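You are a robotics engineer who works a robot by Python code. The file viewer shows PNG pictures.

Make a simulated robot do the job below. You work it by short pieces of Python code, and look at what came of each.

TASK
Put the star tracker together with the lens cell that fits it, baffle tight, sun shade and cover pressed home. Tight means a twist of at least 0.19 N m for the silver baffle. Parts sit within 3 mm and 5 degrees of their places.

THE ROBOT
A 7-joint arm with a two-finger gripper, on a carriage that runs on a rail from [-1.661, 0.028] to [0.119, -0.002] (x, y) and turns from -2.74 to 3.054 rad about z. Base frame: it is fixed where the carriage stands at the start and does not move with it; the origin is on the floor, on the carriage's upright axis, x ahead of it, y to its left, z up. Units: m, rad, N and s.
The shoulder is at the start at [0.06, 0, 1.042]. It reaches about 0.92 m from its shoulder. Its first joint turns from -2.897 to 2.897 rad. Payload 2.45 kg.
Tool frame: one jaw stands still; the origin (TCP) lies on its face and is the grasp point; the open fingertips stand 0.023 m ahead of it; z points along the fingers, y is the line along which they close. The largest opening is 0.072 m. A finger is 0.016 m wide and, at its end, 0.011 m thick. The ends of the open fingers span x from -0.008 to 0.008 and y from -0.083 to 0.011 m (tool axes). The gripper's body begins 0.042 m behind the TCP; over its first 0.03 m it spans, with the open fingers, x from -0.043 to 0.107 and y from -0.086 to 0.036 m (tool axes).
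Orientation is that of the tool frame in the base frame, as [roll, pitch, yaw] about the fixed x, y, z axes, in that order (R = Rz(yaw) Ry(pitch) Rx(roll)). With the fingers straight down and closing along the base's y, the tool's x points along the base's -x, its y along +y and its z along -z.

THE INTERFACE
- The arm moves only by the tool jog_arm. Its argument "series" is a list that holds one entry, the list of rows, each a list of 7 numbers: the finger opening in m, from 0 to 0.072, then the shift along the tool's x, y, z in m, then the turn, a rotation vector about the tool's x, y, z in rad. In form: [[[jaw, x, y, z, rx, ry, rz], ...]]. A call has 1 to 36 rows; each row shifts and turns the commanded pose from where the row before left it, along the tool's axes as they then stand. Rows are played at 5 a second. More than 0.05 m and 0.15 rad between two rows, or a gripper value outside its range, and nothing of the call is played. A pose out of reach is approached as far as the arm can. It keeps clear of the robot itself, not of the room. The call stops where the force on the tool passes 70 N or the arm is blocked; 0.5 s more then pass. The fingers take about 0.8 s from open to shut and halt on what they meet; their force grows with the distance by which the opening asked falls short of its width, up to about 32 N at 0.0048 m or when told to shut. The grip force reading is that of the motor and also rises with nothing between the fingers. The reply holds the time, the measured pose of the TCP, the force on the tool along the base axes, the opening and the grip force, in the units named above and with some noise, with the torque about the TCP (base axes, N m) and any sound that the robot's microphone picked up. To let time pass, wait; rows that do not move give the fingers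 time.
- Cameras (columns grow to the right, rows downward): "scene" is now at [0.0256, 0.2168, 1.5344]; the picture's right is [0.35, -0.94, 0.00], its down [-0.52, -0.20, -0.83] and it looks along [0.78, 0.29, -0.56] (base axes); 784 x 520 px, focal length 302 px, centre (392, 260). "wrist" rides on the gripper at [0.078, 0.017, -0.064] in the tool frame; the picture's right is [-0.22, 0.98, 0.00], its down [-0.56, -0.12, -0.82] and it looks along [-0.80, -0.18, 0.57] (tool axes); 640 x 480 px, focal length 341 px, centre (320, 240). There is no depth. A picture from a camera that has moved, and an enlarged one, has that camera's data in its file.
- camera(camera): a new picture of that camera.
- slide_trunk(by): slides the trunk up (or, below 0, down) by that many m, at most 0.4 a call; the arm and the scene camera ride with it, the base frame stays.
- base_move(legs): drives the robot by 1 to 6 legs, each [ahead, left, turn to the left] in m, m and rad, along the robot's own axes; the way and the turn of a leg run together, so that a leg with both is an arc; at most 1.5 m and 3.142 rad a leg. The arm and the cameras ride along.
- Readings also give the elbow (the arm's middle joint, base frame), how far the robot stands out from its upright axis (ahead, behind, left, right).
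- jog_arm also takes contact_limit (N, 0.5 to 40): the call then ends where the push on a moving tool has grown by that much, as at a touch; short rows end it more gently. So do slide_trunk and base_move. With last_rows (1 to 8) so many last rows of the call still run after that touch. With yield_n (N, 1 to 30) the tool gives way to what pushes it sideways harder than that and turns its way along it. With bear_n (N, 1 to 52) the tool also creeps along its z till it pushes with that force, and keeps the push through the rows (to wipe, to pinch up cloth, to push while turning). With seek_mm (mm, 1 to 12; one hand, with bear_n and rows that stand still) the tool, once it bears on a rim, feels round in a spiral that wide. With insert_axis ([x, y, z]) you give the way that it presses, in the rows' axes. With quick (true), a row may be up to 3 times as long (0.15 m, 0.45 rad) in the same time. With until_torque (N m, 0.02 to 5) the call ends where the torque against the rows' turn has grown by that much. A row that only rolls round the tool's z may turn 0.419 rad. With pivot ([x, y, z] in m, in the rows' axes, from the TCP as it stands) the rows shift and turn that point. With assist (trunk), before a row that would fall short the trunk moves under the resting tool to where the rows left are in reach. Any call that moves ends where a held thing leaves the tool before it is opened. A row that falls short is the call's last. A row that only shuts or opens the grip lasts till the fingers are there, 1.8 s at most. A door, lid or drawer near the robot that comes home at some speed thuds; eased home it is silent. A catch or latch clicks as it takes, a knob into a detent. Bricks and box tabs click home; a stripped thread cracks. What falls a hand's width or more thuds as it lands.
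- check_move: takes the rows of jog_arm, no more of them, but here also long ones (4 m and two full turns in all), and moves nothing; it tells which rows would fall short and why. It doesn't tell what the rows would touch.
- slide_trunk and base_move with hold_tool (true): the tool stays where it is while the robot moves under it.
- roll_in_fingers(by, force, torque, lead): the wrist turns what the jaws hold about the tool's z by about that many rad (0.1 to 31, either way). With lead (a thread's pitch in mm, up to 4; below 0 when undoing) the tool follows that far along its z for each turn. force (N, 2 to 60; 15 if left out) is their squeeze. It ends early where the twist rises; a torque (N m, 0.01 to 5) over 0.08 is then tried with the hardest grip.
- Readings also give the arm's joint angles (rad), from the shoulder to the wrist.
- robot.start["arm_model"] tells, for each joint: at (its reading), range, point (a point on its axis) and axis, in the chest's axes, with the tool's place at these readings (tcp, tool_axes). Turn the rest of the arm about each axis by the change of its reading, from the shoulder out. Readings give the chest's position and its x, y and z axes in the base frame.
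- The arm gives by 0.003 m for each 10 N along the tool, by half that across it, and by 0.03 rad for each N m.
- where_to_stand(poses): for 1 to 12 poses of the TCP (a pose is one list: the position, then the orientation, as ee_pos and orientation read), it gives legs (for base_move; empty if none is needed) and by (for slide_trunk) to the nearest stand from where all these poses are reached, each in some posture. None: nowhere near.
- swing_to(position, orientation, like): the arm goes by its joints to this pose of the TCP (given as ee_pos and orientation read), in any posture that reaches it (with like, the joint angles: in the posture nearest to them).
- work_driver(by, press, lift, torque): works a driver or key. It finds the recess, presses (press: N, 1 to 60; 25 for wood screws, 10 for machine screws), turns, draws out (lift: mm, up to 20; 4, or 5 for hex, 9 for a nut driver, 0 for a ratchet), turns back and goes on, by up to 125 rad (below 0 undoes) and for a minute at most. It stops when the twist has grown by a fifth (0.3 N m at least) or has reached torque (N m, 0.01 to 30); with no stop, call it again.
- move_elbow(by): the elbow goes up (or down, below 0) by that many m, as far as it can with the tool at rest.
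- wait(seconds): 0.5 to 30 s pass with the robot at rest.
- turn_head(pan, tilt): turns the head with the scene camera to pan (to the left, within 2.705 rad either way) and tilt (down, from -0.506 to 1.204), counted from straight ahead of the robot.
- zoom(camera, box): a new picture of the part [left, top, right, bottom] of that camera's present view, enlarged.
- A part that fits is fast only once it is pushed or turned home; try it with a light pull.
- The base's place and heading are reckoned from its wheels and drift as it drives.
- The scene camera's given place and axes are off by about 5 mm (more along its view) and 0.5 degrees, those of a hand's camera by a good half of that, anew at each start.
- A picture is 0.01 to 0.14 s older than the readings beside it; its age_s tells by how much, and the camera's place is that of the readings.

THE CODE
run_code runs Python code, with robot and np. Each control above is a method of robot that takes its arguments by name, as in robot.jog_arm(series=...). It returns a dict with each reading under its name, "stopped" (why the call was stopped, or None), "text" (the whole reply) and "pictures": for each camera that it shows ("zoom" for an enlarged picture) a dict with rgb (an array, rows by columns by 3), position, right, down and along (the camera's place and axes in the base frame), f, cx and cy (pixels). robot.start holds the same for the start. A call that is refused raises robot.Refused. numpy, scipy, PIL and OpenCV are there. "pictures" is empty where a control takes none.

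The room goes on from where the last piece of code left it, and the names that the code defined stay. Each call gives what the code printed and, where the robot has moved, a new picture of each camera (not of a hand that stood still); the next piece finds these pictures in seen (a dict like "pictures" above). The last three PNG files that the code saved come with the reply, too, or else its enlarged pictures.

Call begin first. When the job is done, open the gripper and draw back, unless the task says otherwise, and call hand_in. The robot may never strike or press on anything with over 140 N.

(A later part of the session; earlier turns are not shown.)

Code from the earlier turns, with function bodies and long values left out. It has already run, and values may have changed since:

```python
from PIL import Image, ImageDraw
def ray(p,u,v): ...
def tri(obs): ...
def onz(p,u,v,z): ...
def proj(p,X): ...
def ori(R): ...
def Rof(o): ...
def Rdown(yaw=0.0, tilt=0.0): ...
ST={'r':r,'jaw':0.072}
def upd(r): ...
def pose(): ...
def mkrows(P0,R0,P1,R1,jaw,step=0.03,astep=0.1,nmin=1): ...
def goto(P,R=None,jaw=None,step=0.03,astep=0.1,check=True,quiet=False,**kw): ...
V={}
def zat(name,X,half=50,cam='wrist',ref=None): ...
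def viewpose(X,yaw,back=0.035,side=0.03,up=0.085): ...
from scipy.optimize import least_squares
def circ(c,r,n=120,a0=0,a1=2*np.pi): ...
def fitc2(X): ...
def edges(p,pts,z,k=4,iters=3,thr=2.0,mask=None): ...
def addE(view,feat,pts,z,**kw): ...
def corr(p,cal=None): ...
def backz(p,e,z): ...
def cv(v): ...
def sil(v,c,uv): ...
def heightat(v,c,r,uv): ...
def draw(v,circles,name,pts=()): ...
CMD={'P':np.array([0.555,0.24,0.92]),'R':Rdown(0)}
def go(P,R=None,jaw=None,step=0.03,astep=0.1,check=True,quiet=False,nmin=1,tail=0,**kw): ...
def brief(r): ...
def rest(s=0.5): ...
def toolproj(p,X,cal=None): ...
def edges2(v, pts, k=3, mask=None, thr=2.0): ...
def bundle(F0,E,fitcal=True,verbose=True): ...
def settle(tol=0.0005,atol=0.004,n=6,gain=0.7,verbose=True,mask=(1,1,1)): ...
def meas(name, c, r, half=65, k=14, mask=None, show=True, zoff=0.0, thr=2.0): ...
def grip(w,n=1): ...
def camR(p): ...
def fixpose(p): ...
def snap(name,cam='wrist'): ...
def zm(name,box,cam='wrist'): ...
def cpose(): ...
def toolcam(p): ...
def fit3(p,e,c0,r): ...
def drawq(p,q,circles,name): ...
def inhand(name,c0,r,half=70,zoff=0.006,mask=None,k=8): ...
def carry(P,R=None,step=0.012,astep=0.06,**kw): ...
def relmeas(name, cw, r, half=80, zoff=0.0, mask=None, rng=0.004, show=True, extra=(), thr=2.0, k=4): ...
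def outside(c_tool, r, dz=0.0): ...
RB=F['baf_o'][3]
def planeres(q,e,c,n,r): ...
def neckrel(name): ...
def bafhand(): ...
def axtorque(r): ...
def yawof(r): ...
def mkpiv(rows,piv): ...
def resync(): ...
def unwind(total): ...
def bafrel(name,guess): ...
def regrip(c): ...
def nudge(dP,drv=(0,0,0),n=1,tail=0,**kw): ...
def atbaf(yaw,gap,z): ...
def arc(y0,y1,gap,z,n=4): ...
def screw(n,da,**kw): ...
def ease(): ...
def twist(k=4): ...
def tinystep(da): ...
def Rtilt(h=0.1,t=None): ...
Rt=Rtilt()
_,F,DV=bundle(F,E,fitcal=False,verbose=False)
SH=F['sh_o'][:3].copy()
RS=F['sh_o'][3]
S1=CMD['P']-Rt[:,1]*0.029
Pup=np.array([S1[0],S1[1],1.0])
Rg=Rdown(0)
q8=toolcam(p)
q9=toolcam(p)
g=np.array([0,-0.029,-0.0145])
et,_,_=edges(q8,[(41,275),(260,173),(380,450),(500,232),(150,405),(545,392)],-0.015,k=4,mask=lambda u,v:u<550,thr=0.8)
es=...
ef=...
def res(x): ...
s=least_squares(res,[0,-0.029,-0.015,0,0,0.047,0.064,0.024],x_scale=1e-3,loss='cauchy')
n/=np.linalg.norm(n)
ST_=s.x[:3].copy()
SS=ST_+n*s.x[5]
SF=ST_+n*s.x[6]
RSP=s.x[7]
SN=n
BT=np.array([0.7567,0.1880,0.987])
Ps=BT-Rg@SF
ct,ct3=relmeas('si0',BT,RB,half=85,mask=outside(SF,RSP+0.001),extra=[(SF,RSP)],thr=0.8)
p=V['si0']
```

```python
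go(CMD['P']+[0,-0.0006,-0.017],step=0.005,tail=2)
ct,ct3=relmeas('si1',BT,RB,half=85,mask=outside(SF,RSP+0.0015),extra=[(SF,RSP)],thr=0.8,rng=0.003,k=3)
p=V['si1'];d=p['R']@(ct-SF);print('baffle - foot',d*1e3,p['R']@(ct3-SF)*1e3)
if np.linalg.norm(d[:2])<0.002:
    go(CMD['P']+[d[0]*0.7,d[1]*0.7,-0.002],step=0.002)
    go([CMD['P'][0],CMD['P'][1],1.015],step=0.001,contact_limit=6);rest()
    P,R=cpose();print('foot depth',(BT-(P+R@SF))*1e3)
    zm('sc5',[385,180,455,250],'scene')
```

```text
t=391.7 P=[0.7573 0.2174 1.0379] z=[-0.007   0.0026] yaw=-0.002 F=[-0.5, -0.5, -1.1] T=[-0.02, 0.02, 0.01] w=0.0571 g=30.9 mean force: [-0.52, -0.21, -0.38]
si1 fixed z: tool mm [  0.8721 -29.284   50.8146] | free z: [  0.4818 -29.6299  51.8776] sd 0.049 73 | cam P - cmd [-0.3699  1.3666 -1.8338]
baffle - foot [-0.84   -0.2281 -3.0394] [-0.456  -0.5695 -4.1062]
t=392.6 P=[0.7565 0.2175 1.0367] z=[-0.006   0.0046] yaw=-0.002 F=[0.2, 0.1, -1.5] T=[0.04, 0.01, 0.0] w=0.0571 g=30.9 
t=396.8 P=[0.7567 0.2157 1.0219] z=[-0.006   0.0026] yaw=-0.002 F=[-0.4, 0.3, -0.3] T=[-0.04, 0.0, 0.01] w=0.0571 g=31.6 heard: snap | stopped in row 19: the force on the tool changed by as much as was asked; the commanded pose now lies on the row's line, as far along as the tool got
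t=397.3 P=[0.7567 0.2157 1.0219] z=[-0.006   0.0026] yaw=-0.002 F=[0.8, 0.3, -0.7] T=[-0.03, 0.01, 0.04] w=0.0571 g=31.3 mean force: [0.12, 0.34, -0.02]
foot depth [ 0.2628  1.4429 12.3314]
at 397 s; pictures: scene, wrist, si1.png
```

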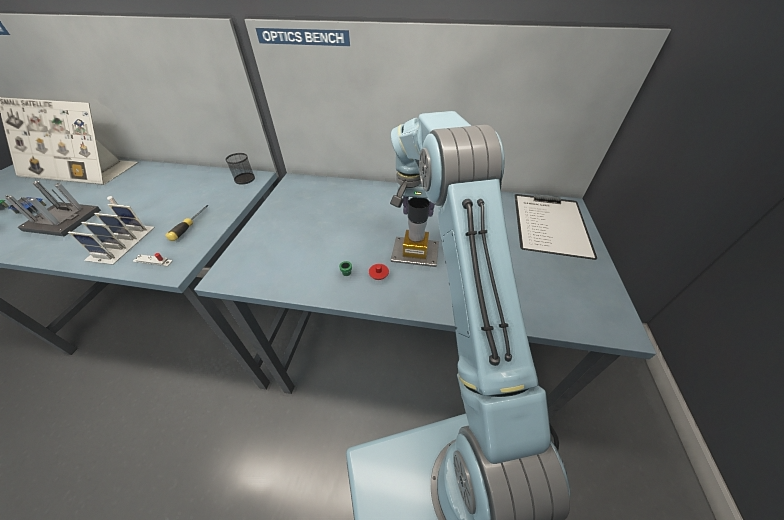

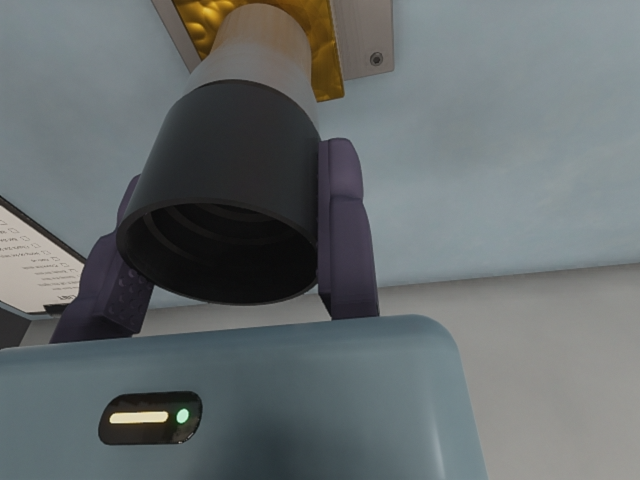

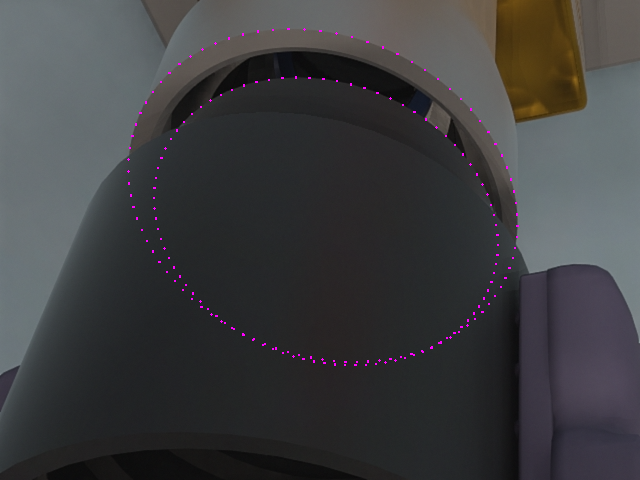

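```python
for i in range(8):
    r=nudge([0,0,-0.001],tail=2);brief(r)
    if r['mean force'][2]>20:break
k=i+1
Fz=r['mean force'][2]
r=nudge([0,0,Fz*0.0003],n=2,tail=2);brief(r)
for i in range(2):
    r=nudge([0,0,0.0008],tail=3);brief(r)
r=nudge([0,0,r['mean force'][2]*0.0003],tail=2);brief(r)
```

```text
t=397.9 P=[0.7567 0.2156 1.0219] z=[-0.006   0.0046] yaw=-0.002 F=[0.4, 2.7, 0.4] T=[0.03, 0.02, 0.0] w=0.0571 g=30.9 mean force: [0.23, 2.01, 0.17]
t=398.6 P=[0.7567 0.2157 1.0219] z=[-0.006   0.0026] yaw=-0.002 F=[0.0, 0.5, 2.2] T=[0.01, 0.0, 0.01] w=0.0571 g=31.2 mean force: [0.4, 0.95, 2.48]
t=399.3 P=[0.7567 0.2157 1.0218] z=[-0.006   0.0026] yaw=-0.004 F=[0.8, 0.3, 4.5] T=[0.0, 0.04, -0.01] w=0.0571 g=30.7 mean force: [0.14, 1.45, 4.5]
t=400.0 P=[0.7567 0.2157 1.0218] z=[-0.006   0.0026] yaw=-0.004 F=[0.6, 1.0, 6.4] T=[-0.04, 0.13, -0.03] w=0.0571 g=31.2 mean force: [0.76, 1.12, 6.97]
t=400.7 P=[0.7567 0.2156 1.0218] z=[-0.006   0.0026] yaw=-0.004 F=[-0.2, 2.4, 8.3] T=[-0.05, 0.13, -0.07] w=0.0571 g=31.7 mean force: [0.7, 2.51, 8.7]
t=401.4 P=[0.7567 0.2156 1.0218] z=[-0.006   0.0026] yaw=-0.004 F=[0.5, 3.8, 10.4] T=[-0.09, 0.12, -0.04] w=0.0571 g=31.1 mean force: [0.77, 3.1, 10.53]
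t=402.1 P=[0.7567 0.2156 1.0218] z=[-0.006   0.0026] yaw=-0.004 F=[0.5, 3.0, 13.7] T=[-0.17, 0.21, -0.01] w=0.0571 g=30.8 mean force: [0.66, 3.33, 14.29]
t=402.8 P=[0.7566 0.2156 1.0217] z=[-0.005   0.0006] yaw=-0.003 F=[4.4, 3.4, 15.8] T=[-0.17, 0.25, -0.05] w=0.0571 g=31.3 mean force: [4.46, 3.73, 16.55]
t=403.7 P=[0.7567 0.2157 1.0217] z=[-0.005   0.0006] yaw=-0.003 F=[0.6, 1.7, 6.0] T=[-0.11, 0.11, 0.01] w=0.0571 g=31.2 mean force: [0.72, 0.9, 6.15]
t=404.6 P=[0.7567 0.2157 1.0217] z=[-0.005   0.0006] yaw=-0.003 F=[0.8, 0.6, 5.1] T=[-0.08, 0.03, -0.02] w=0.0571 g=31.5 mean force: [0.49, 1.03, 3.89]
t=405.5 P=[0.7567 0.2157 1.0217] z=[-0.008  -0.0006] yaw=-0.002 F=[-0.1, 0.1, 4.2] T=[-0.04, 0.07, -0.07] w=0.0571 g=31.2 mean force: [0.55, 1.2, 4.11]
t=406.2 P=[0.7568 0.2157 1.0217] z=[-0.008  -0.0006] yaw=-0.002 F=[0.3, -2.0, 0.4] T=[-0.07, 0.05, -0.03] w=0.0571 g=31.5 mean force: [0.66, -0.8, 0.33]
at 406 s; pictures: scene, wrist
```

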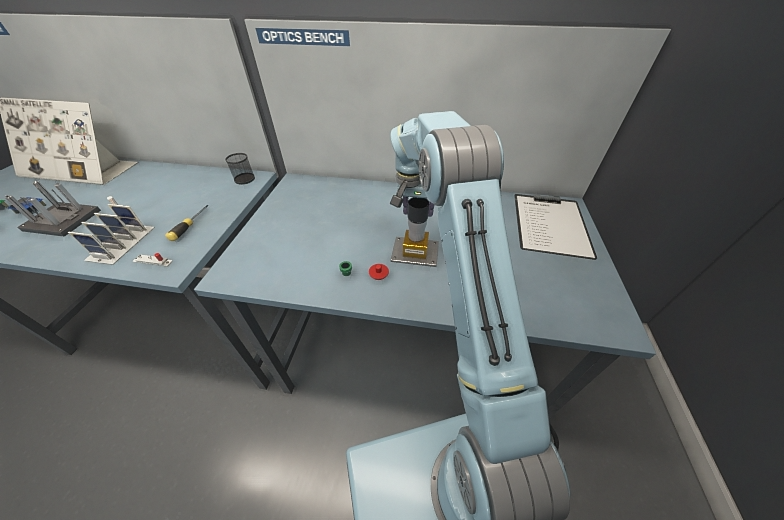

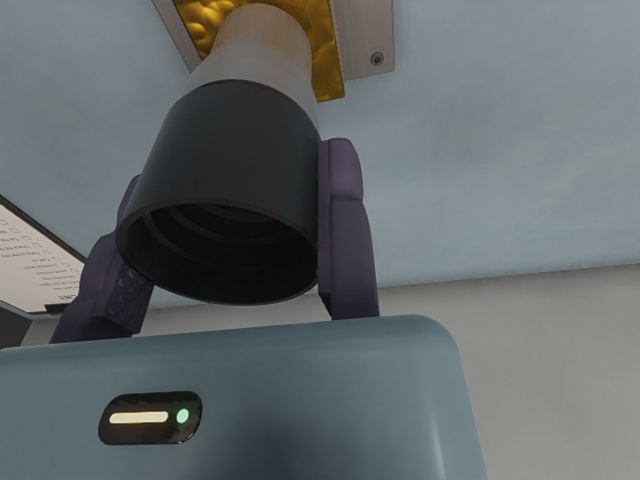

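```python
for i in range(3):
    r=nudge([0,0,0.0008],tail=3);brief(r)
    if r['mean force'][2]<-3.5:break
r=nudge([0,0,-0.0008*(i+1)],tail=2);brief(r)
def axcircle(v,c,pts,z0,r0):
    p=cv(v);e=np.array(pts,float)
    s=least_squares(lambda x:(np.linalg.norm(backz(p,e,x[0])[:,:2]-c[:2],axis=1)-x[1])*1e3,[z0,r0],x_scale=1e-3)
    return (c[2]-s.x[0])*1e3,s.x[1]*2e3,s.fun
print('ledge inner',axcircle('baf4',F['baf_o'],[(191,133),(345,253),(463,172),(230,205),(420,235)],0.905,0.02))
print('ledge inner',axcircle('baf3',F['baf_o'],[(203,180),(345,301),(447,220),(245,263),(420,277)],0.905,0.02))
draw('baf3',[(F['baf_o'][:3]-[0,0,0.013],0.0245),(F['baf_o'][:3]-[0,0,0.017],0.0245)],'a.png')
```

```text
t=407.1 P=[0.7568 0.2157 1.0217] z=[-0.008  -0.0006] yaw=-0.002 F=[1.4, -3.1, -1.3] T=[-0.1, -0.04, -0.01] w=0.0571 g=30.5 mean force: [0.59, -2.48, -2.26]
t=408.0 P=[0.7568 0.2157 1.0218] z=[-0.008  -0.0006] yaw=-0.002 F=[0.3, -2.8, -4.5] T=[-0.08, -0.04, -0.03] w=0.0571 g=31.3 mean force: [0.42, -2.69, -4.43]
t=408.7 P=[0.7568 0.2157 1.0217] z=[-0.008  -0.0006] yaw=-0.002 F=[0.6, -3.1, -2.8] T=[-0.08, 0.0, -0.03] w=0.0571 g=31.3 mean force: [0.51, -2.05, -1.84]
ledge inner (np.float64(12.073498421348084), np.float64(39.86321729637589), array([ 0.1257,  0.4178,  0.0731, -0.3145, -0.3021]))
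ledge inner (np.float64(12.192432633493787), np.float64(40.060923546659446), array([-0.0082, -0.1718, -0.0306,  0.1707,  0.0399]))
at 409 s; pictures: scene, wrist, a.png
```

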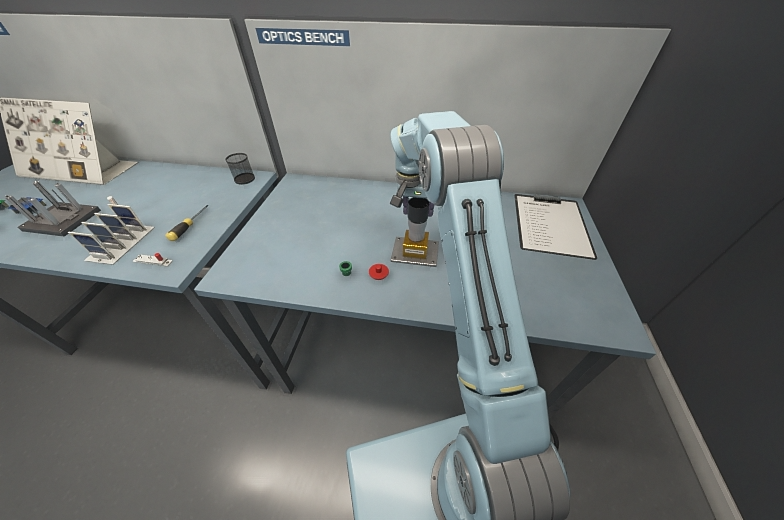

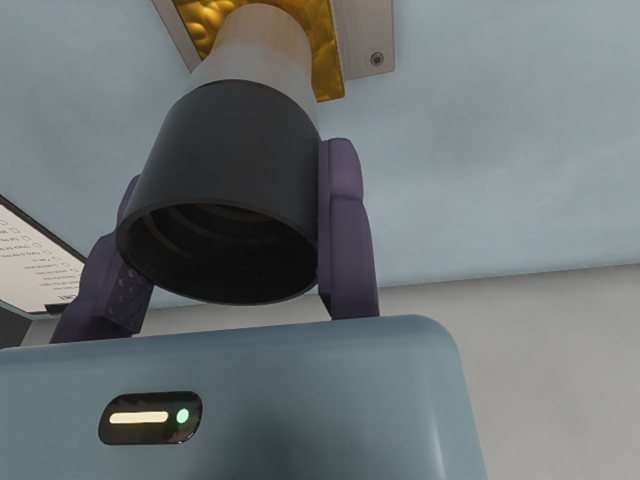

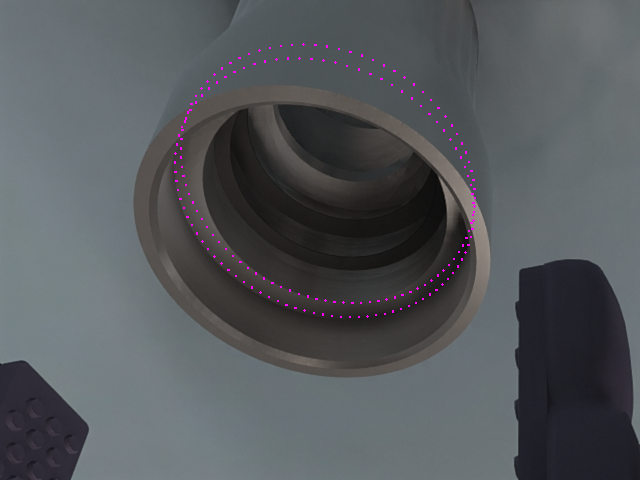

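```python
grip(0.072,3)
upd(robot.jog_arm(series=[[[0.072,0,0.003,0,0,0,0]]*2+[[0.072,0,0,0,0,0,0]]*2]));brief(ST['r'])
resync();print(CMD)
Rg=Rdown(0)
go([CMD['P'][0],CMD['P'][1],1.085],Rg,step=0.01,tail=2,contact_limit=8)
STOP=np.array([0.7567,0.188,1.0378])
ct,ct3=relmeas('st0',STOP,RS,half=100,thr=0.8)
p=V['st0'];print(p['P']+p['R']@ct3)
CV=F['cov_o'][:3].copy()
go([0.64,0.30,1.085],Rg)
go(CV+Rg[:,1]*0.016+[0,0,0.065],Rg,jaw=0.035,tail=2)
ct,ct3=relmeas('cv0',CV,F['cov_o'][3],half=100,thr=1.5,mask=lambda U,p:U[:,1]<230)
```

```text
t=409.7 P=[0.7571 0.2166 1.0219] z=[-0.003  -0.0006] yaw=-0.001 F=[-0.1, -0.5, -0.5] T=[-0.02, 0.01, -0.01] w=0.0721 g=0.0 mean force: [0.17, -0.28, -0.51]
t=410.6 P=[0.7564 0.222  1.0239] z=[-0.003  -0.0006] yaw=-0.001 F=[0.0, 0.1, -0.4] T=[-0.02, -0.01, 0.0] w=0.0721 g=0.2 mean force: [-0.29, -0.24, -0.06]
{'P': array([0.7563, 0.2221, 1.0238]), 'R': array([[-1.    ,  0.0019, -0.0031],
       [ 0.0019,  1.    ,  0.0002],
       [ 0.0031,  0.0002, -1.    ]])}
t=413.6 P=[0.7568 0.2215 1.0834] z=[-0.003  -0.0006] yaw=-0.001 F=[0.5, -0.4, -0.1] T=[-0.01, 0.02, -0.04] w=0.0721 g=0.1 mean force: [0.09, -0.11, 0.13]
st0 fixed z: tool mm [  0.3019 -34.2148  44.3937] | free z: [ -0.1895 -34.5401  45.3621] sd 0.045 159 | cam P - cmd [-0.01   -0.2401 -2.809 ]
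[0.7563 0.1873 1.0368]
t=415.1 P=[0.6405 0.2989 1.0815] z=[-0.002  -0.0006] yaw=-0.003 F=[0.1, -0.6, 0.8] T=[-0.02, 0.01, 0.0] w=0.0721 g=0.0 
t=416.8 P=[0.6523 0.3036 0.9263] z=[-0.002  -0.0006] yaw=-0.003 F=[-0.1, -0.2, 0.3] T=[0.01, 0.02, -0.02] w=0.0347 g=0.0 mean force: [0.32, 0.14, -0.36]
cv0 fixed z: tool mm [  1.3932 -17.611   62.3421] | free z: [  0.5339 -18.0491  64.3533] sd 0.084 82 | cam P - cmd [ 0.1538  2.1211 -2.6658]
at 417 s; pictures: scene, wrist, st0.png, cv0.png
```

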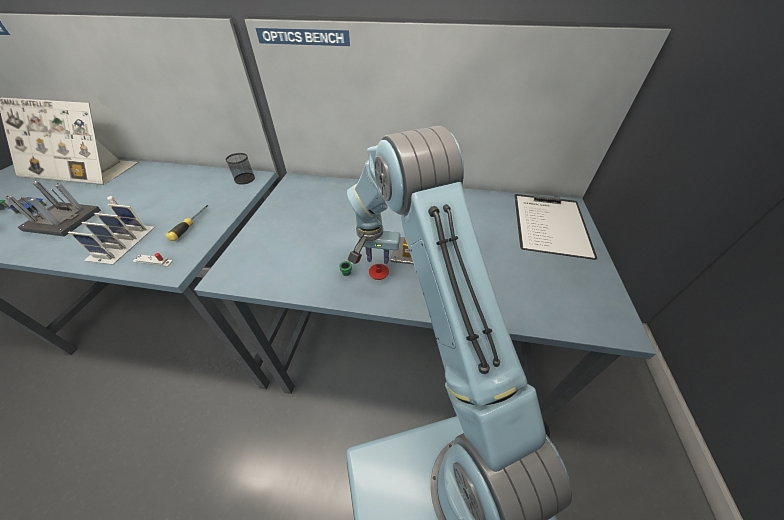

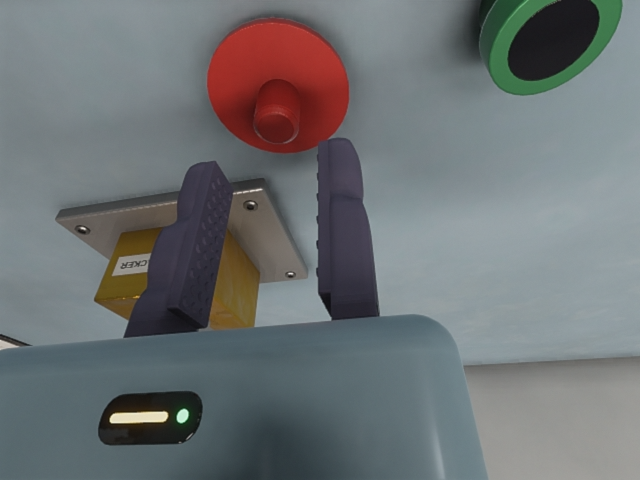

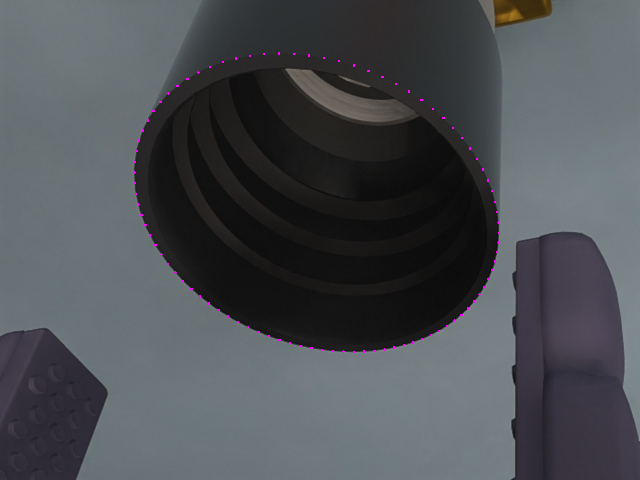

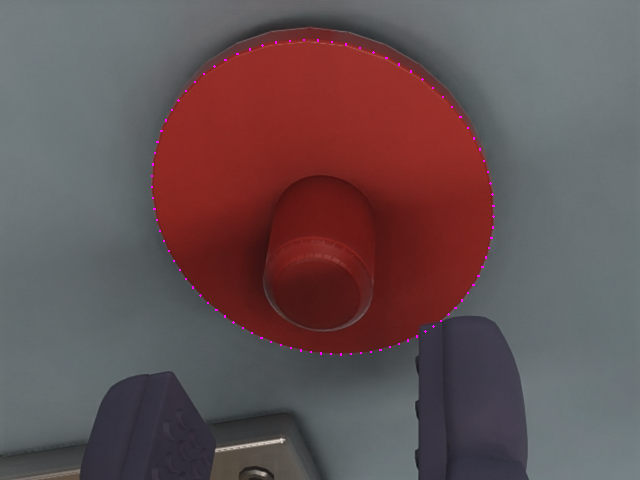

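```python
CMD['P']=CMD['P']+np.array([0.0003,0.001,-0.002])
go(CMD['P']+Rg@np.array([0.0009,-0.0178+0.0125,0.030]),step=0.01,tail=1)
go(CMD['P']+[0,0,-0.016],step=0.001,contact_limit=3.5);rest()
ct,ct3=relmeas('cv1',CV,F['cov_o'][3],half=100,thr=1.5,mask=lambda U,p:U[:,1]<170)
```

```text
t=417.9 P=[0.6505 0.2963 0.8962] z=[-0.003  -0.0006] yaw=-0.003 F=[-0.2, -0.4, -0.5] T=[-0.02, 0.01, -0.02] w=0.0347 g=0.1 
t=421.7 P=[0.6511 0.296  0.8841] z=[-0.002  -0.0006] yaw=-0.003 F=[0.6, -0.8, 0.3] T=[0.02, 0.01, -0.04] w=0.0347 g=0.0 stopped in row 16: the force on the tool changed by as much as was asked; the commanded pose now lies on the row's line, as far along as the tool got
t=422.2 P=[0.6511 0.296  0.8841] z=[-0.002  -0.0006] yaw=-0.003 F=[-1.5, 0.1, 0.9] T=[-0.02, -0.01, 0.0] w=0.0347 g=0.0 mean force: [-0.29, -0.03, -0.05]
cv1 fixed z: tool mm [  0.2815 -10.3796  21.2892] | free z: [ -0.4571 -10.8161  23.0362] sd 0.057 60 | cam P - cmd [ 0.9968 -0.9477 -0.4955]
at 422 s; pictures: scene, wrist, cv1.png
```

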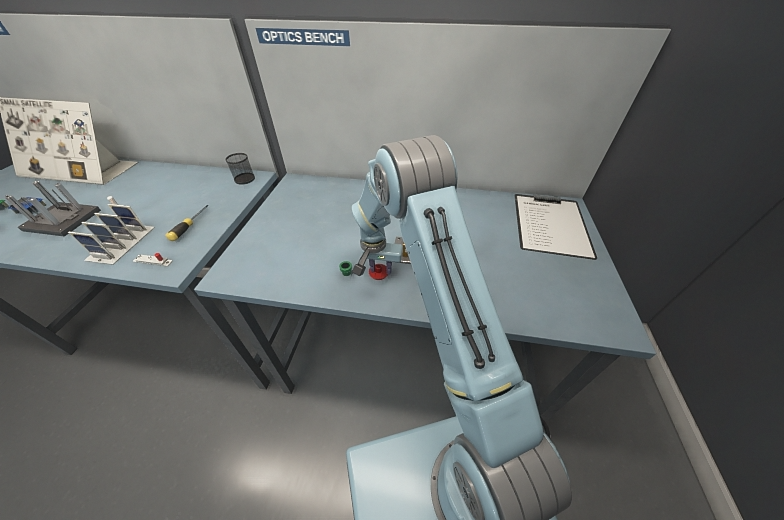

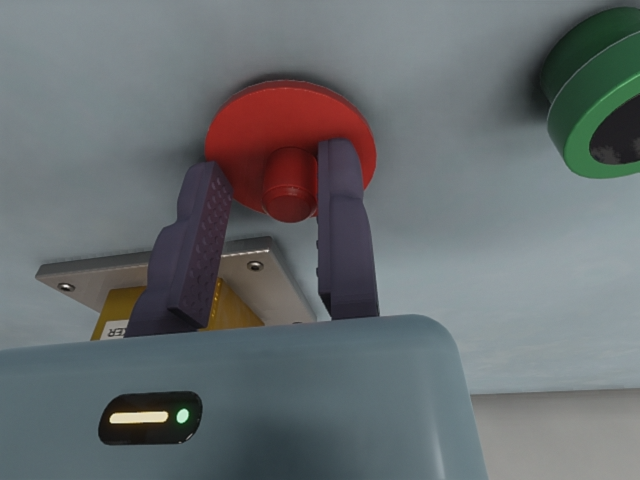

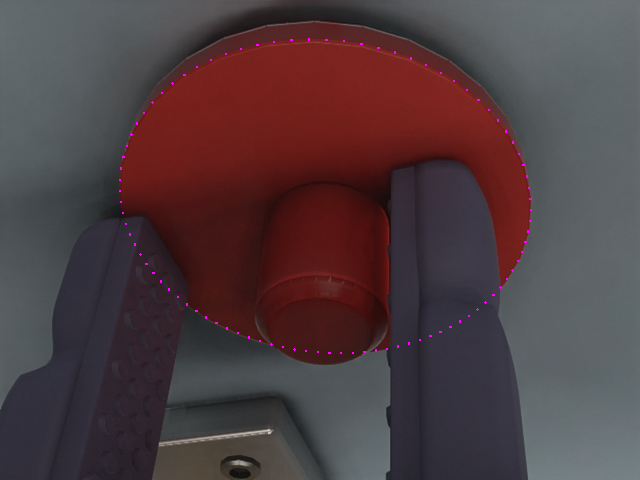

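```python
go(CMD['P']+[0,-0.0008,0.001],tail=1)
grip(0.023,2);grip(0.0,4)
carry(CMD['P']+[0,0,0.010],step=0.004,tail=2)
RC=F['cov_o'][3]
def covhand(name,g):
    p=zm(name,[180,60,400,225]);q=toolcam(p)
    m=lambda u,v:(v<255 and not(u>395 and v>205 and u<560))
    e,_,_=edges(q,proj(q,circ(g,RC,8)),g[2],k=7,mask=m)
    c,sd=fit3(q,e,g,RC);print('flange top in hand',c*1e3,round(sd,3),len(e));drawq(p,q,[(c,RC),(c+[0,0,0.004],RC),(c+[0,0,-0.018],0.0089)],name+'.png');return c
HC=covhand('cv2',np.array([-0.0004,-0.0088,0.024]))
rest(2)
HC=covhand('cv3',HC)
```

```text
t=422.6 P=[0.6511 0.2953 0.8854] z=[-0.002  -0.0006] yaw=-0.003 F=[0.4, 0.7, -0.4] T=[-0.02, -0.01, 0.01] w=0.0347 g=0.1 
t=423.4 P=[0.6511 0.2953 0.8854] z=[-0.002  -0.0006] yaw=-0.003 F=[0.0, 0.1, -0.1] T=[0.03, -0.02, 0.01] w=0.0228 g=0.0 mean force: [-0.17, 0.1, -0.02]
t=424.8 P=[0.6511 0.2953 0.8854] z=[-0.002  -0.0006] yaw=-0.003 F=[-0.2, -0.5, -0.2] T=[0.02, 0.02, -0.02] w=0.0163 g=31.9 mean force: [-0.02, -0.11, 0.24]
t=425.9 P=[0.6515 0.2949 0.8942] z=[-0.002  -0.0006] yaw=-0.003 F=[-0.8, -1.1, -0.3] T=[-0.01, 0.01, 0.02] w=0.0163 g=32.6 mean force: [0.38, 0.04, -0.26]
flange top in hand [-0.4889 -8.2461 24.2214] 0.042 66
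t=427.9 P=[0.6515 0.2949 0.8942] z=[-0.002  -0.0006] yaw=-0.003 F=[-0.5, -0.5, -0.3] T=[-0.03, 0.03, -0.02] w=0.0163 g=32.5 mean force: [-0.1, 0.04, -0.24]
flange top in hand [-0.4967 -8.2494 24.2168] 0.041 67
at 428 s; pictures: scene, wrist, cv2.png, cv3.png
```

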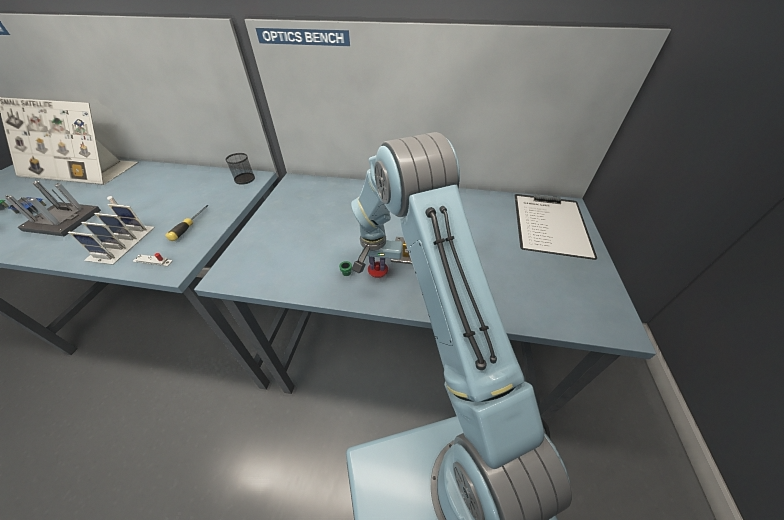

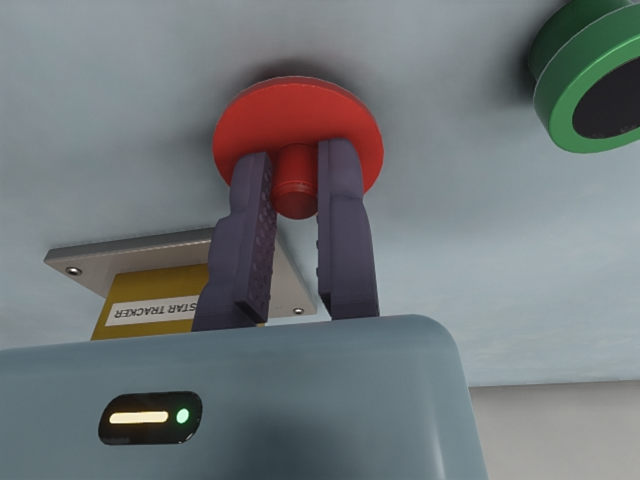

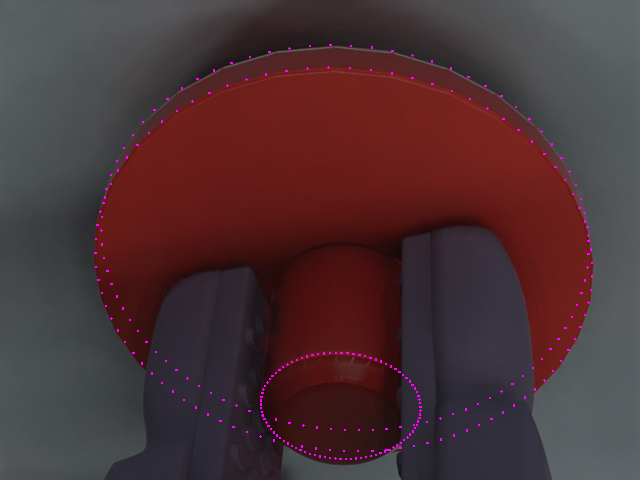

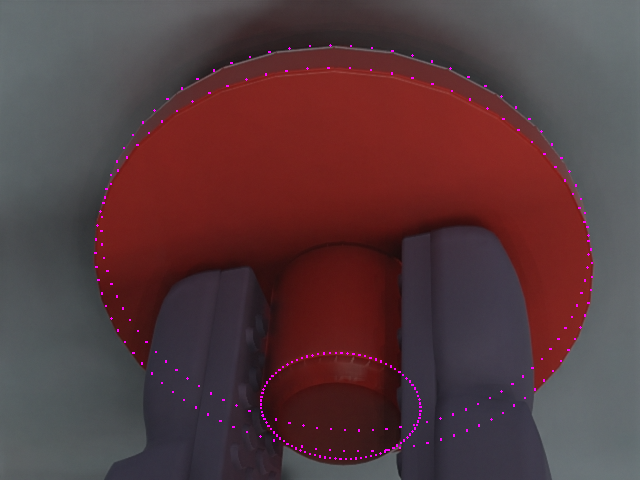

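```python
STOP=np.array([0.7565,0.1877,1.0372])
Pc=STOP-Rg@(HC+[0,0,0.012]);print(Pc)
carry([0.645,0.295,1.0]);HC=covhand('cv4',HC)
carry([0.66,0.28,Pc[2]+0.022])
carry(Pc+[0,0,0.018],tail=2)
HC=covhand('cv5',HC)
ct,ct3=relmeas('ci0',STOP,RS,half=85,mask=outside(HC+[0,0,0.004],RC+0.0015),extra=[(HC,RC)],thr=0.6,rng=0.003)
p=V['ci0'];d=p['R']@(ct-HC);d3=p['R']@(ct3-HC);print('shade - cover',d*1e3,d3*1e3)
```

```text
[0.756  0.1959 1.0734]
t=430.2 P=[0.6444 0.2943 0.998 ] z=[-0.002  -0.0006] yaw=-0.003 F=[-0.4, 0.2, -0.8] T=[0.01, 0.0, -0.02] w=0.0163 g=32.1 
flange top in hand [-0.4898 -8.2469 24.1993] 0.043 68
t=432.4 P=[0.6606 0.2778 1.0957] z=[-0.002  -0.0006] yaw=-0.003 F=[-0.3, 0.2, -0.7] T=[0.02, -0.01, 0.0] w=0.0163 g=31.8 
t=435.1 P=[0.755  0.196  1.0916] z=[0.005  0.0006] yaw=-0.002 F=[1.2, 0.5, -0.4] T=[0.01, 0.02, -0.03] w=0.0163 g=31.5 mean force: [0.12, -0.09, -0.61]
flange top in hand [-0.4924 -8.2378 24.199 ] 0.04 68
ci0 fixed z: tool mm [-1.0654 -8.7137 53.7911] | free z: [-0.765  -8.5671 53.0023] sd 0.031 72 | cam P - cmd [-0.5771 -0.3703 -0.4191]
shade - cover [  0.7478  -0.4294 -29.5889] [  0.4428  -0.2836 -28.8017]
at 435 s; pictures: scene, wrist, cv4.png, cv5.png, ci0.png
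```

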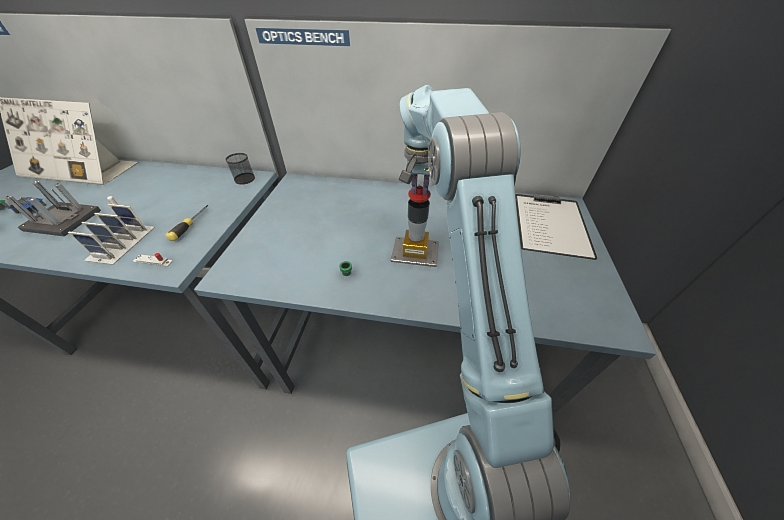

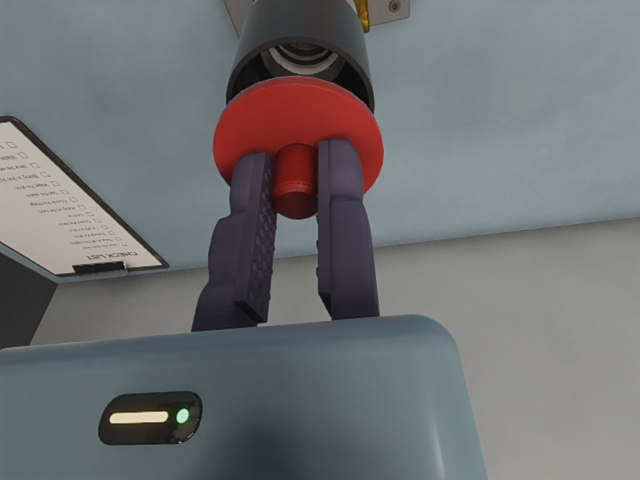

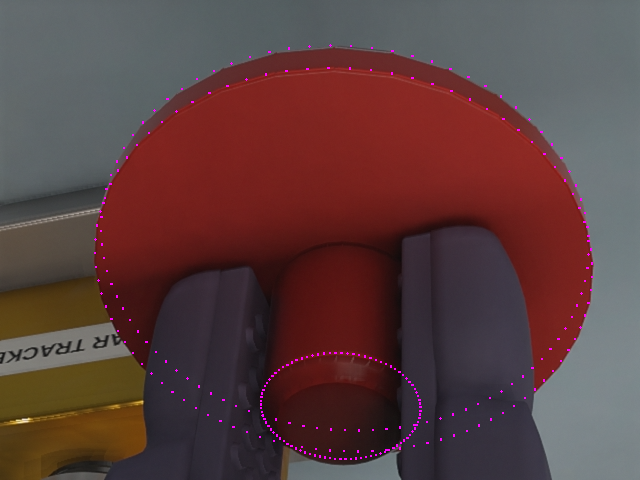

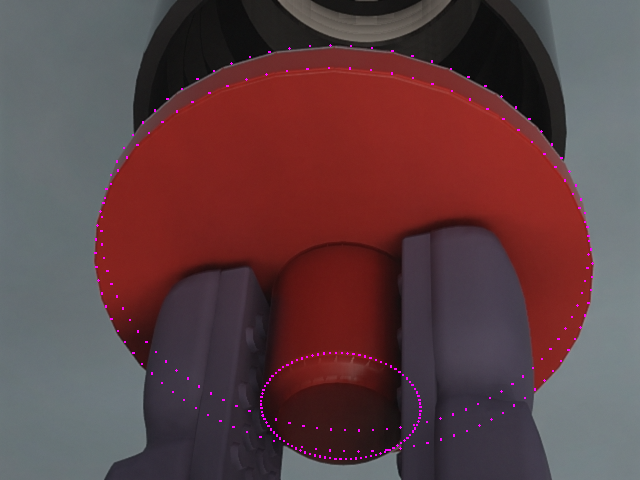

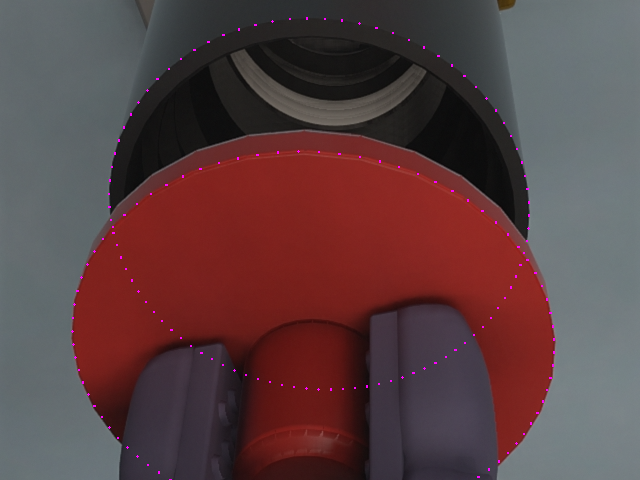

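```python
go(CMD['P']+[0.0004,-0.0003,-0.013],step=0.004,tail=2)
ct,ct3=relmeas('ci1',STOP,RS,half=85,mask=outside(HC+[0,0,0.004],RC+0.0015),extra=[(HC,RC)],thr=0.6,rng=0.003,k=3)
p=V['ci1'];d=p['R']@(ct-HC);d3=p['R']@(ct3-HC);print('shade - cover',d*1e3,d3*1e3)
if np.linalg.norm(d3[:2])<0.002:
    dd=(d+d3)/2
    go(CMD['P']+[dd[0]*0.7,dd[1]*0.7,-0.001],step=0.002)
    go([CMD['P'][0],CMD['P'][1],1.060],step=0.001,contact_limit=7);rest()
    P,R=cpose();print('flange underside over rim',((P+R@(HC+[0,0,0.004]))-STOP)*1e3)
    zm('sc5',[385,180,455,250],'scene');Image.fromarray(V['sc5']['rgb']).save('a.png')
```

```text
t=436.4 P=[0.7574 0.1942 1.0783] z=[0.005  0.0006] yaw=-0.002 F=[0.1, 0.3, 0.2] T=[0.0, 0.01, -0.01] w=0.0163 g=31.6 mean force: [0.08, -0.1, -0.65]
ci1 fixed z: tool mm [-0.5672 -7.4255 40.4613] | free z: [-0.1143 -7.4407 39.582 ] sd 0.03 61 | cam P - cmd [-0.2636 -0.8351 -0.7576]
shade - cover [  0.181    0.8172 -16.2613] [ -0.2776   0.8027 -15.3849]
t=436.8 P=[0.7561 0.195  1.0772] z=[0.005  0.0026] yaw=-0.001 F=[0.0, -0.2, 0.0] T=[0.02, 0.01, 0.03] w=0.0163 g=31.9 
t=440.4 P=[0.756  0.1953 1.0663] z=[-0.001   0.0016] yaw=-0.005 F=[-2.0, -0.5, 0.7] T=[-0.02, 0.06, -0.02] w=0.0163 g=31.9 heard: snap | stopped in row 15: the force on the tool changed by as much as was asked; the commanded pose now lies on the row's line, as far along as the tool got
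t=440.9 P=[0.756  0.1953 1.0663] z=[-0.001   0.0016] yaw=-0.005 F=[-1.9, -0.5, -0.4] T=[-0.01, 0.02, 0.01] w=0.0163 g=31.8 mean force: [-3.02, -0.62, 0.0]
flange underside over rim [-1.1799 -0.3299 -0.0209]
at 441 s; pictures: scene, wrist, ci1.png, a.png
```

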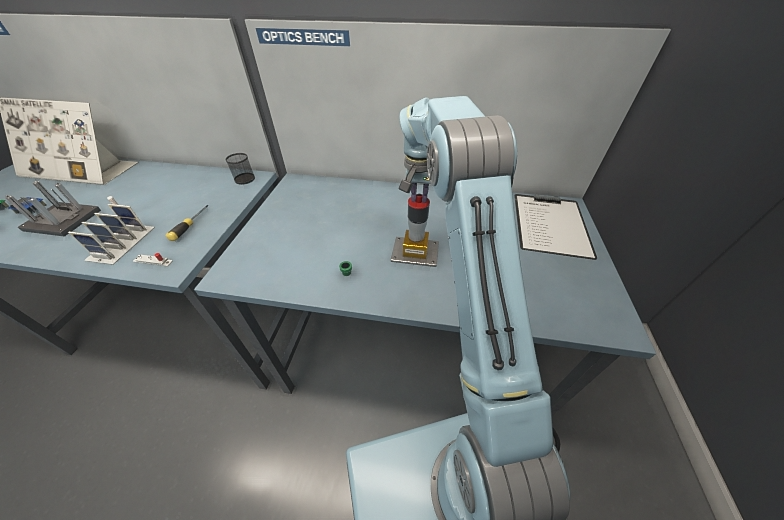

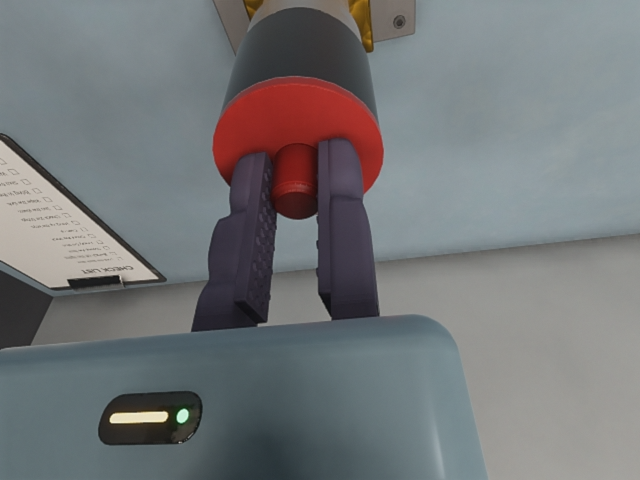

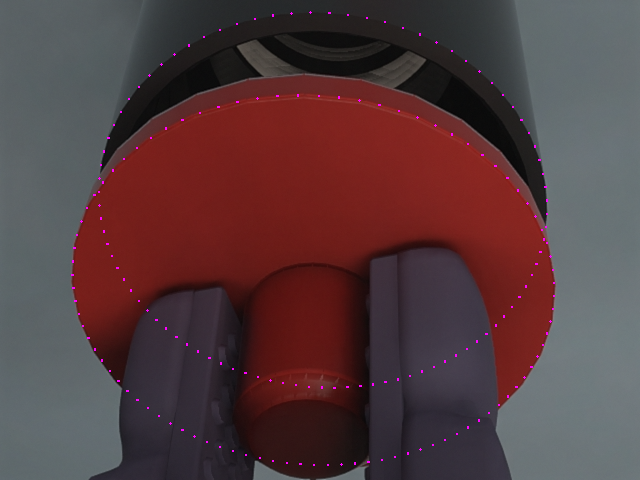

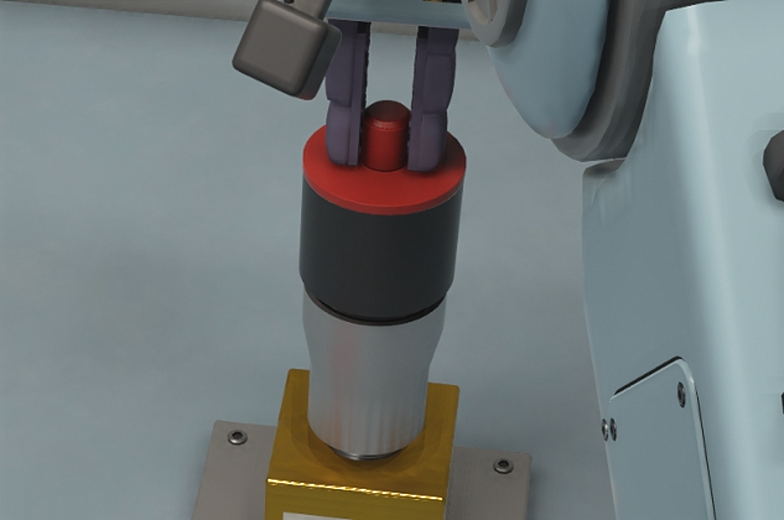

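```python
nudge([-0.0004,0,0])
n=0
for i in range(8):
    r=nudge([0,0,-0.001],tail=2);brief(r);n+=1
    if r['mean force'][2]>15:break
r=nudge([0,0,0.001*n],n=4,tail=2);brief(r)
m=0
for i in range(3):
    r=nudge([0,0,0.0007],tail=3);brief(r);m+=1
    if r['mean force'][2]<-2.8:break
r=nudge([0,0,-0.0007*m],tail=2);brief(r)
grip(0.04,3)
upd(robot.jog_arm(series=[[[0.04,0,0.003,-0.001,0,0,0]]*2+[[0.04,0,0,0,0,0,0]]*2]));brief(ST['r'])
resync()
go(CMD['P']+[0,0,0.045],Rdown(0),step=0.01,tail=1,contact_limit=8)
```

```text
t=441.9 P=[0.7559 0.1953 1.0663] z=[0.     0.0016] yaw=-0.005 F=[-0.9, -0.5, 2.9] T=[-0.03, 0.02, -0.02] w=0.0163 g=31.7 mean force: [0.07, 0.04, 2.61]
t=442.6 P=[0.7558 0.1953 1.0663] z=[0.     0.0016] yaw=-0.005 F=[0.3, 0.4, 4.6] T=[-0.02, 0.07, -0.01] w=0.0163 g=32.0 mean force: [0.05, 0.93, 3.95]
t=443.3 P=[0.7559 0.1953 1.0663] z=[0.     0.0016] yaw=-0.005 F=[-1.3, -0.3, 6.0] T=[-0.05, 0.12, 0.0] w=0.0163 g=32.0 mean force: [-2.41, -0.32, 7.19]
t=444.0 P=[0.7559 0.1953 1.0663] z=[0.     0.0016] yaw=-0.005 F=[-1.8, -0.5, 8.2] T=[-0.02, 0.09, 0.03] w=0.0163 g=32.0 mean force: [-2.5, -0.39, 8.77]
t=444.7 P=[0.7559 0.1953 1.0663] z=[0.     0.0016] yaw=-0.005 F=[-2.1, 0.8, 11.5] T=[-0.06, 0.12, -0.02] w=0.0163 g=32.2 mean force: [-2.04, -0.4, 10.44]
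t=445.4 P=[0.7559 0.1953 1.0663] z=[0.     0.0016] yaw=-0.005 F=[-2.0, -0.7, 11.6] T=[-0.09, 0.13, -0.02] w=0.0163 g=31.9 mean force: [-1.76, 0.13, 13.23]
t=446.1 P=[0.7557 0.1953 1.0662] z=[0.001  0.0026] yaw=-0.006 F=[0.7, 0.0, 14.8] T=[-0.08, 0.17, 0.0] w=0.0163 g=31.7 mean force: [1.08, -0.04, 14.14]
t=446.8 P=[0.7558 0.1953 1.0662] z=[0.001  0.0006] yaw=-0.006 F=[-1.2, -0.8, 16.4] T=[-0.07, 0.17, 0.03] w=0.0163 g=32.1 mean force: [-1.69, -0.04, 16.05]
t=448.1 P=[0.7558 0.1953 1.0663] z=[0.001  0.0006] yaw=-0.006 F=[0.1, 0.0, 2.0] T=[-0.09, 0.0, 0.0] w=0.0163 g=32.0 mean force: [0.6, 0.31, 2.53]
t=449.0 P=[0.7559 0.1953 1.0663] z=[0.001  0.0006] yaw=-0.006 F=[0.9, -0.5, -0.7] T=[-0.02, -0.06, -0.04] w=0.0163 g=32.4 mean force: [0.05, 0.07, 0.1]
t=449.9 P=[0.7559 0.1953 1.0663] z=[-0.001   0.0006] yaw=-0.006 F=[-0.6, 0.2, -6.7] T=[-0.04, -0.03, -0.01] w=0.0163 g=32.0 mean force: [-1.0, -0.42, -5.27]
t=450.6 P=[0.7559 0.1953 1.0663] z=[0.001  0.0006] yaw=-0.006 F=[-1.1, -0.6, -1.2] T=[-0.07, 0.0, -0.03] w=0.0163 g=32.3 mean force: [-0.87, 0.23, -1.69]
t=451.6 P=[0.7559 0.1958 1.0663] z=[0.001  0.0026] yaw=-0.006 F=[-0.3, 1.3, 0.6] T=[0.02, 0.0, 0.02] w=0.0404 g=0.0 mean force: [-0.26, 0.92, -0.22]
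t=452.5 P=[0.7558 0.2008 1.0687] z=[0.001  0.0006] yaw=-0.006 F=[-0.6, 0.1, 0.1] T=[-0.01, -0.02, 0.04] w=0.0404 g=0.1 mean force: [-0.18, -0.23, 0.09]
t=454.8 P=[0.7559 0.2016 1.1141] z=[ 0.002  -0.0016] yaw=0.005 F=[0.2, 0.1, -0.9] T=[0.01, -0.01, 0.01] w=0.0404 g=0.1
at 455 s; pictures: scene, wrist
```

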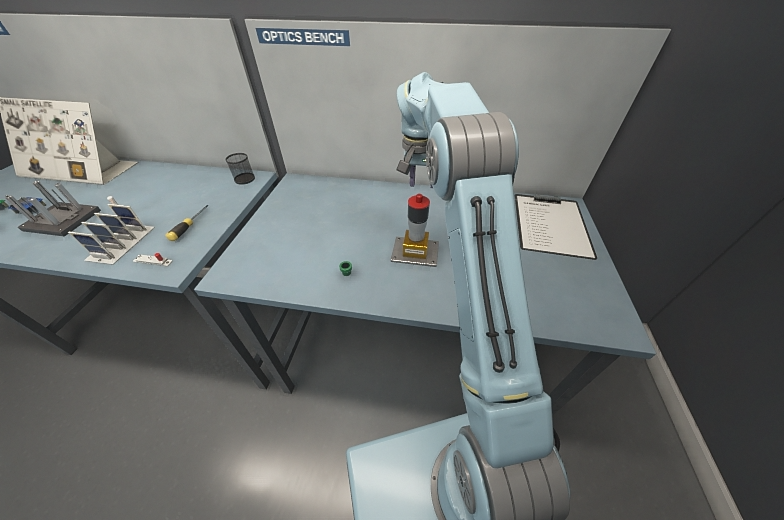

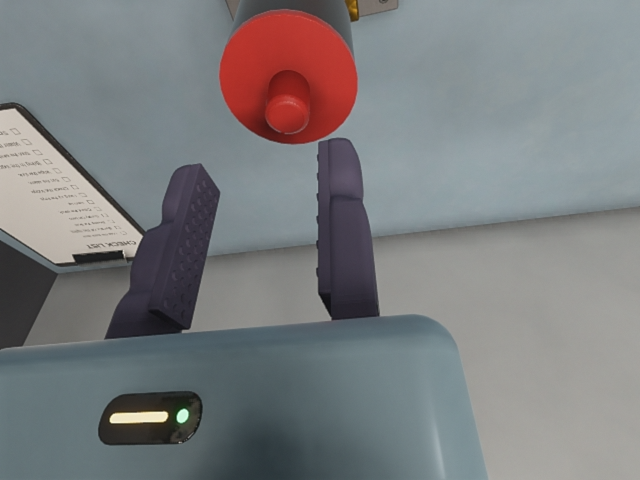

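```python
go([0.62,0.23,1.11],jaw=0.072)
go([0.60,0.245,1.0],Rdown(0,np.radians(35)),tail=2)
p=snap('fin0')
a=zat('fin1',[0.757,0.188,0.975],115)
b=zat('fin2',[0.757,0.188,1.01],55)
go([0.50,0.05,1.15],Rdown(0.2),tail=1)
zm('fin3',[325,180,475,290],'scene')
```

```text
t=456.2 P=[0.6211 0.2285 1.11  ] z=[ 0.004  -0.0016] yaw=0.003 F=[0.8, -0.5, -0.1] T=[0.0, 0.0, 0.04] w=0.0721 g=0.0 
t=458.2 P=[0.5989 0.2455 1.0001] z=[0.572  0.0082] yaw=0.008 F=[0.7, 0.1, -0.3] T=[0.0, 0.01, -0.02] w=0.0721 g=0.1 mean force: [0.15, -0.31, -0.04]
t=460.5 P=[0.4998 0.0516 1.1524] z=[-0.0023  0.0012] yaw=0.205 F=[0.2, 0.2, -0.1] T=[0.0, -0.03, 0.0] w=0.0721 g=0.0
at 461 s; pictures: scene, wrist, 762_zoom.png, 764_zoom.png, 767_zoom.png
```

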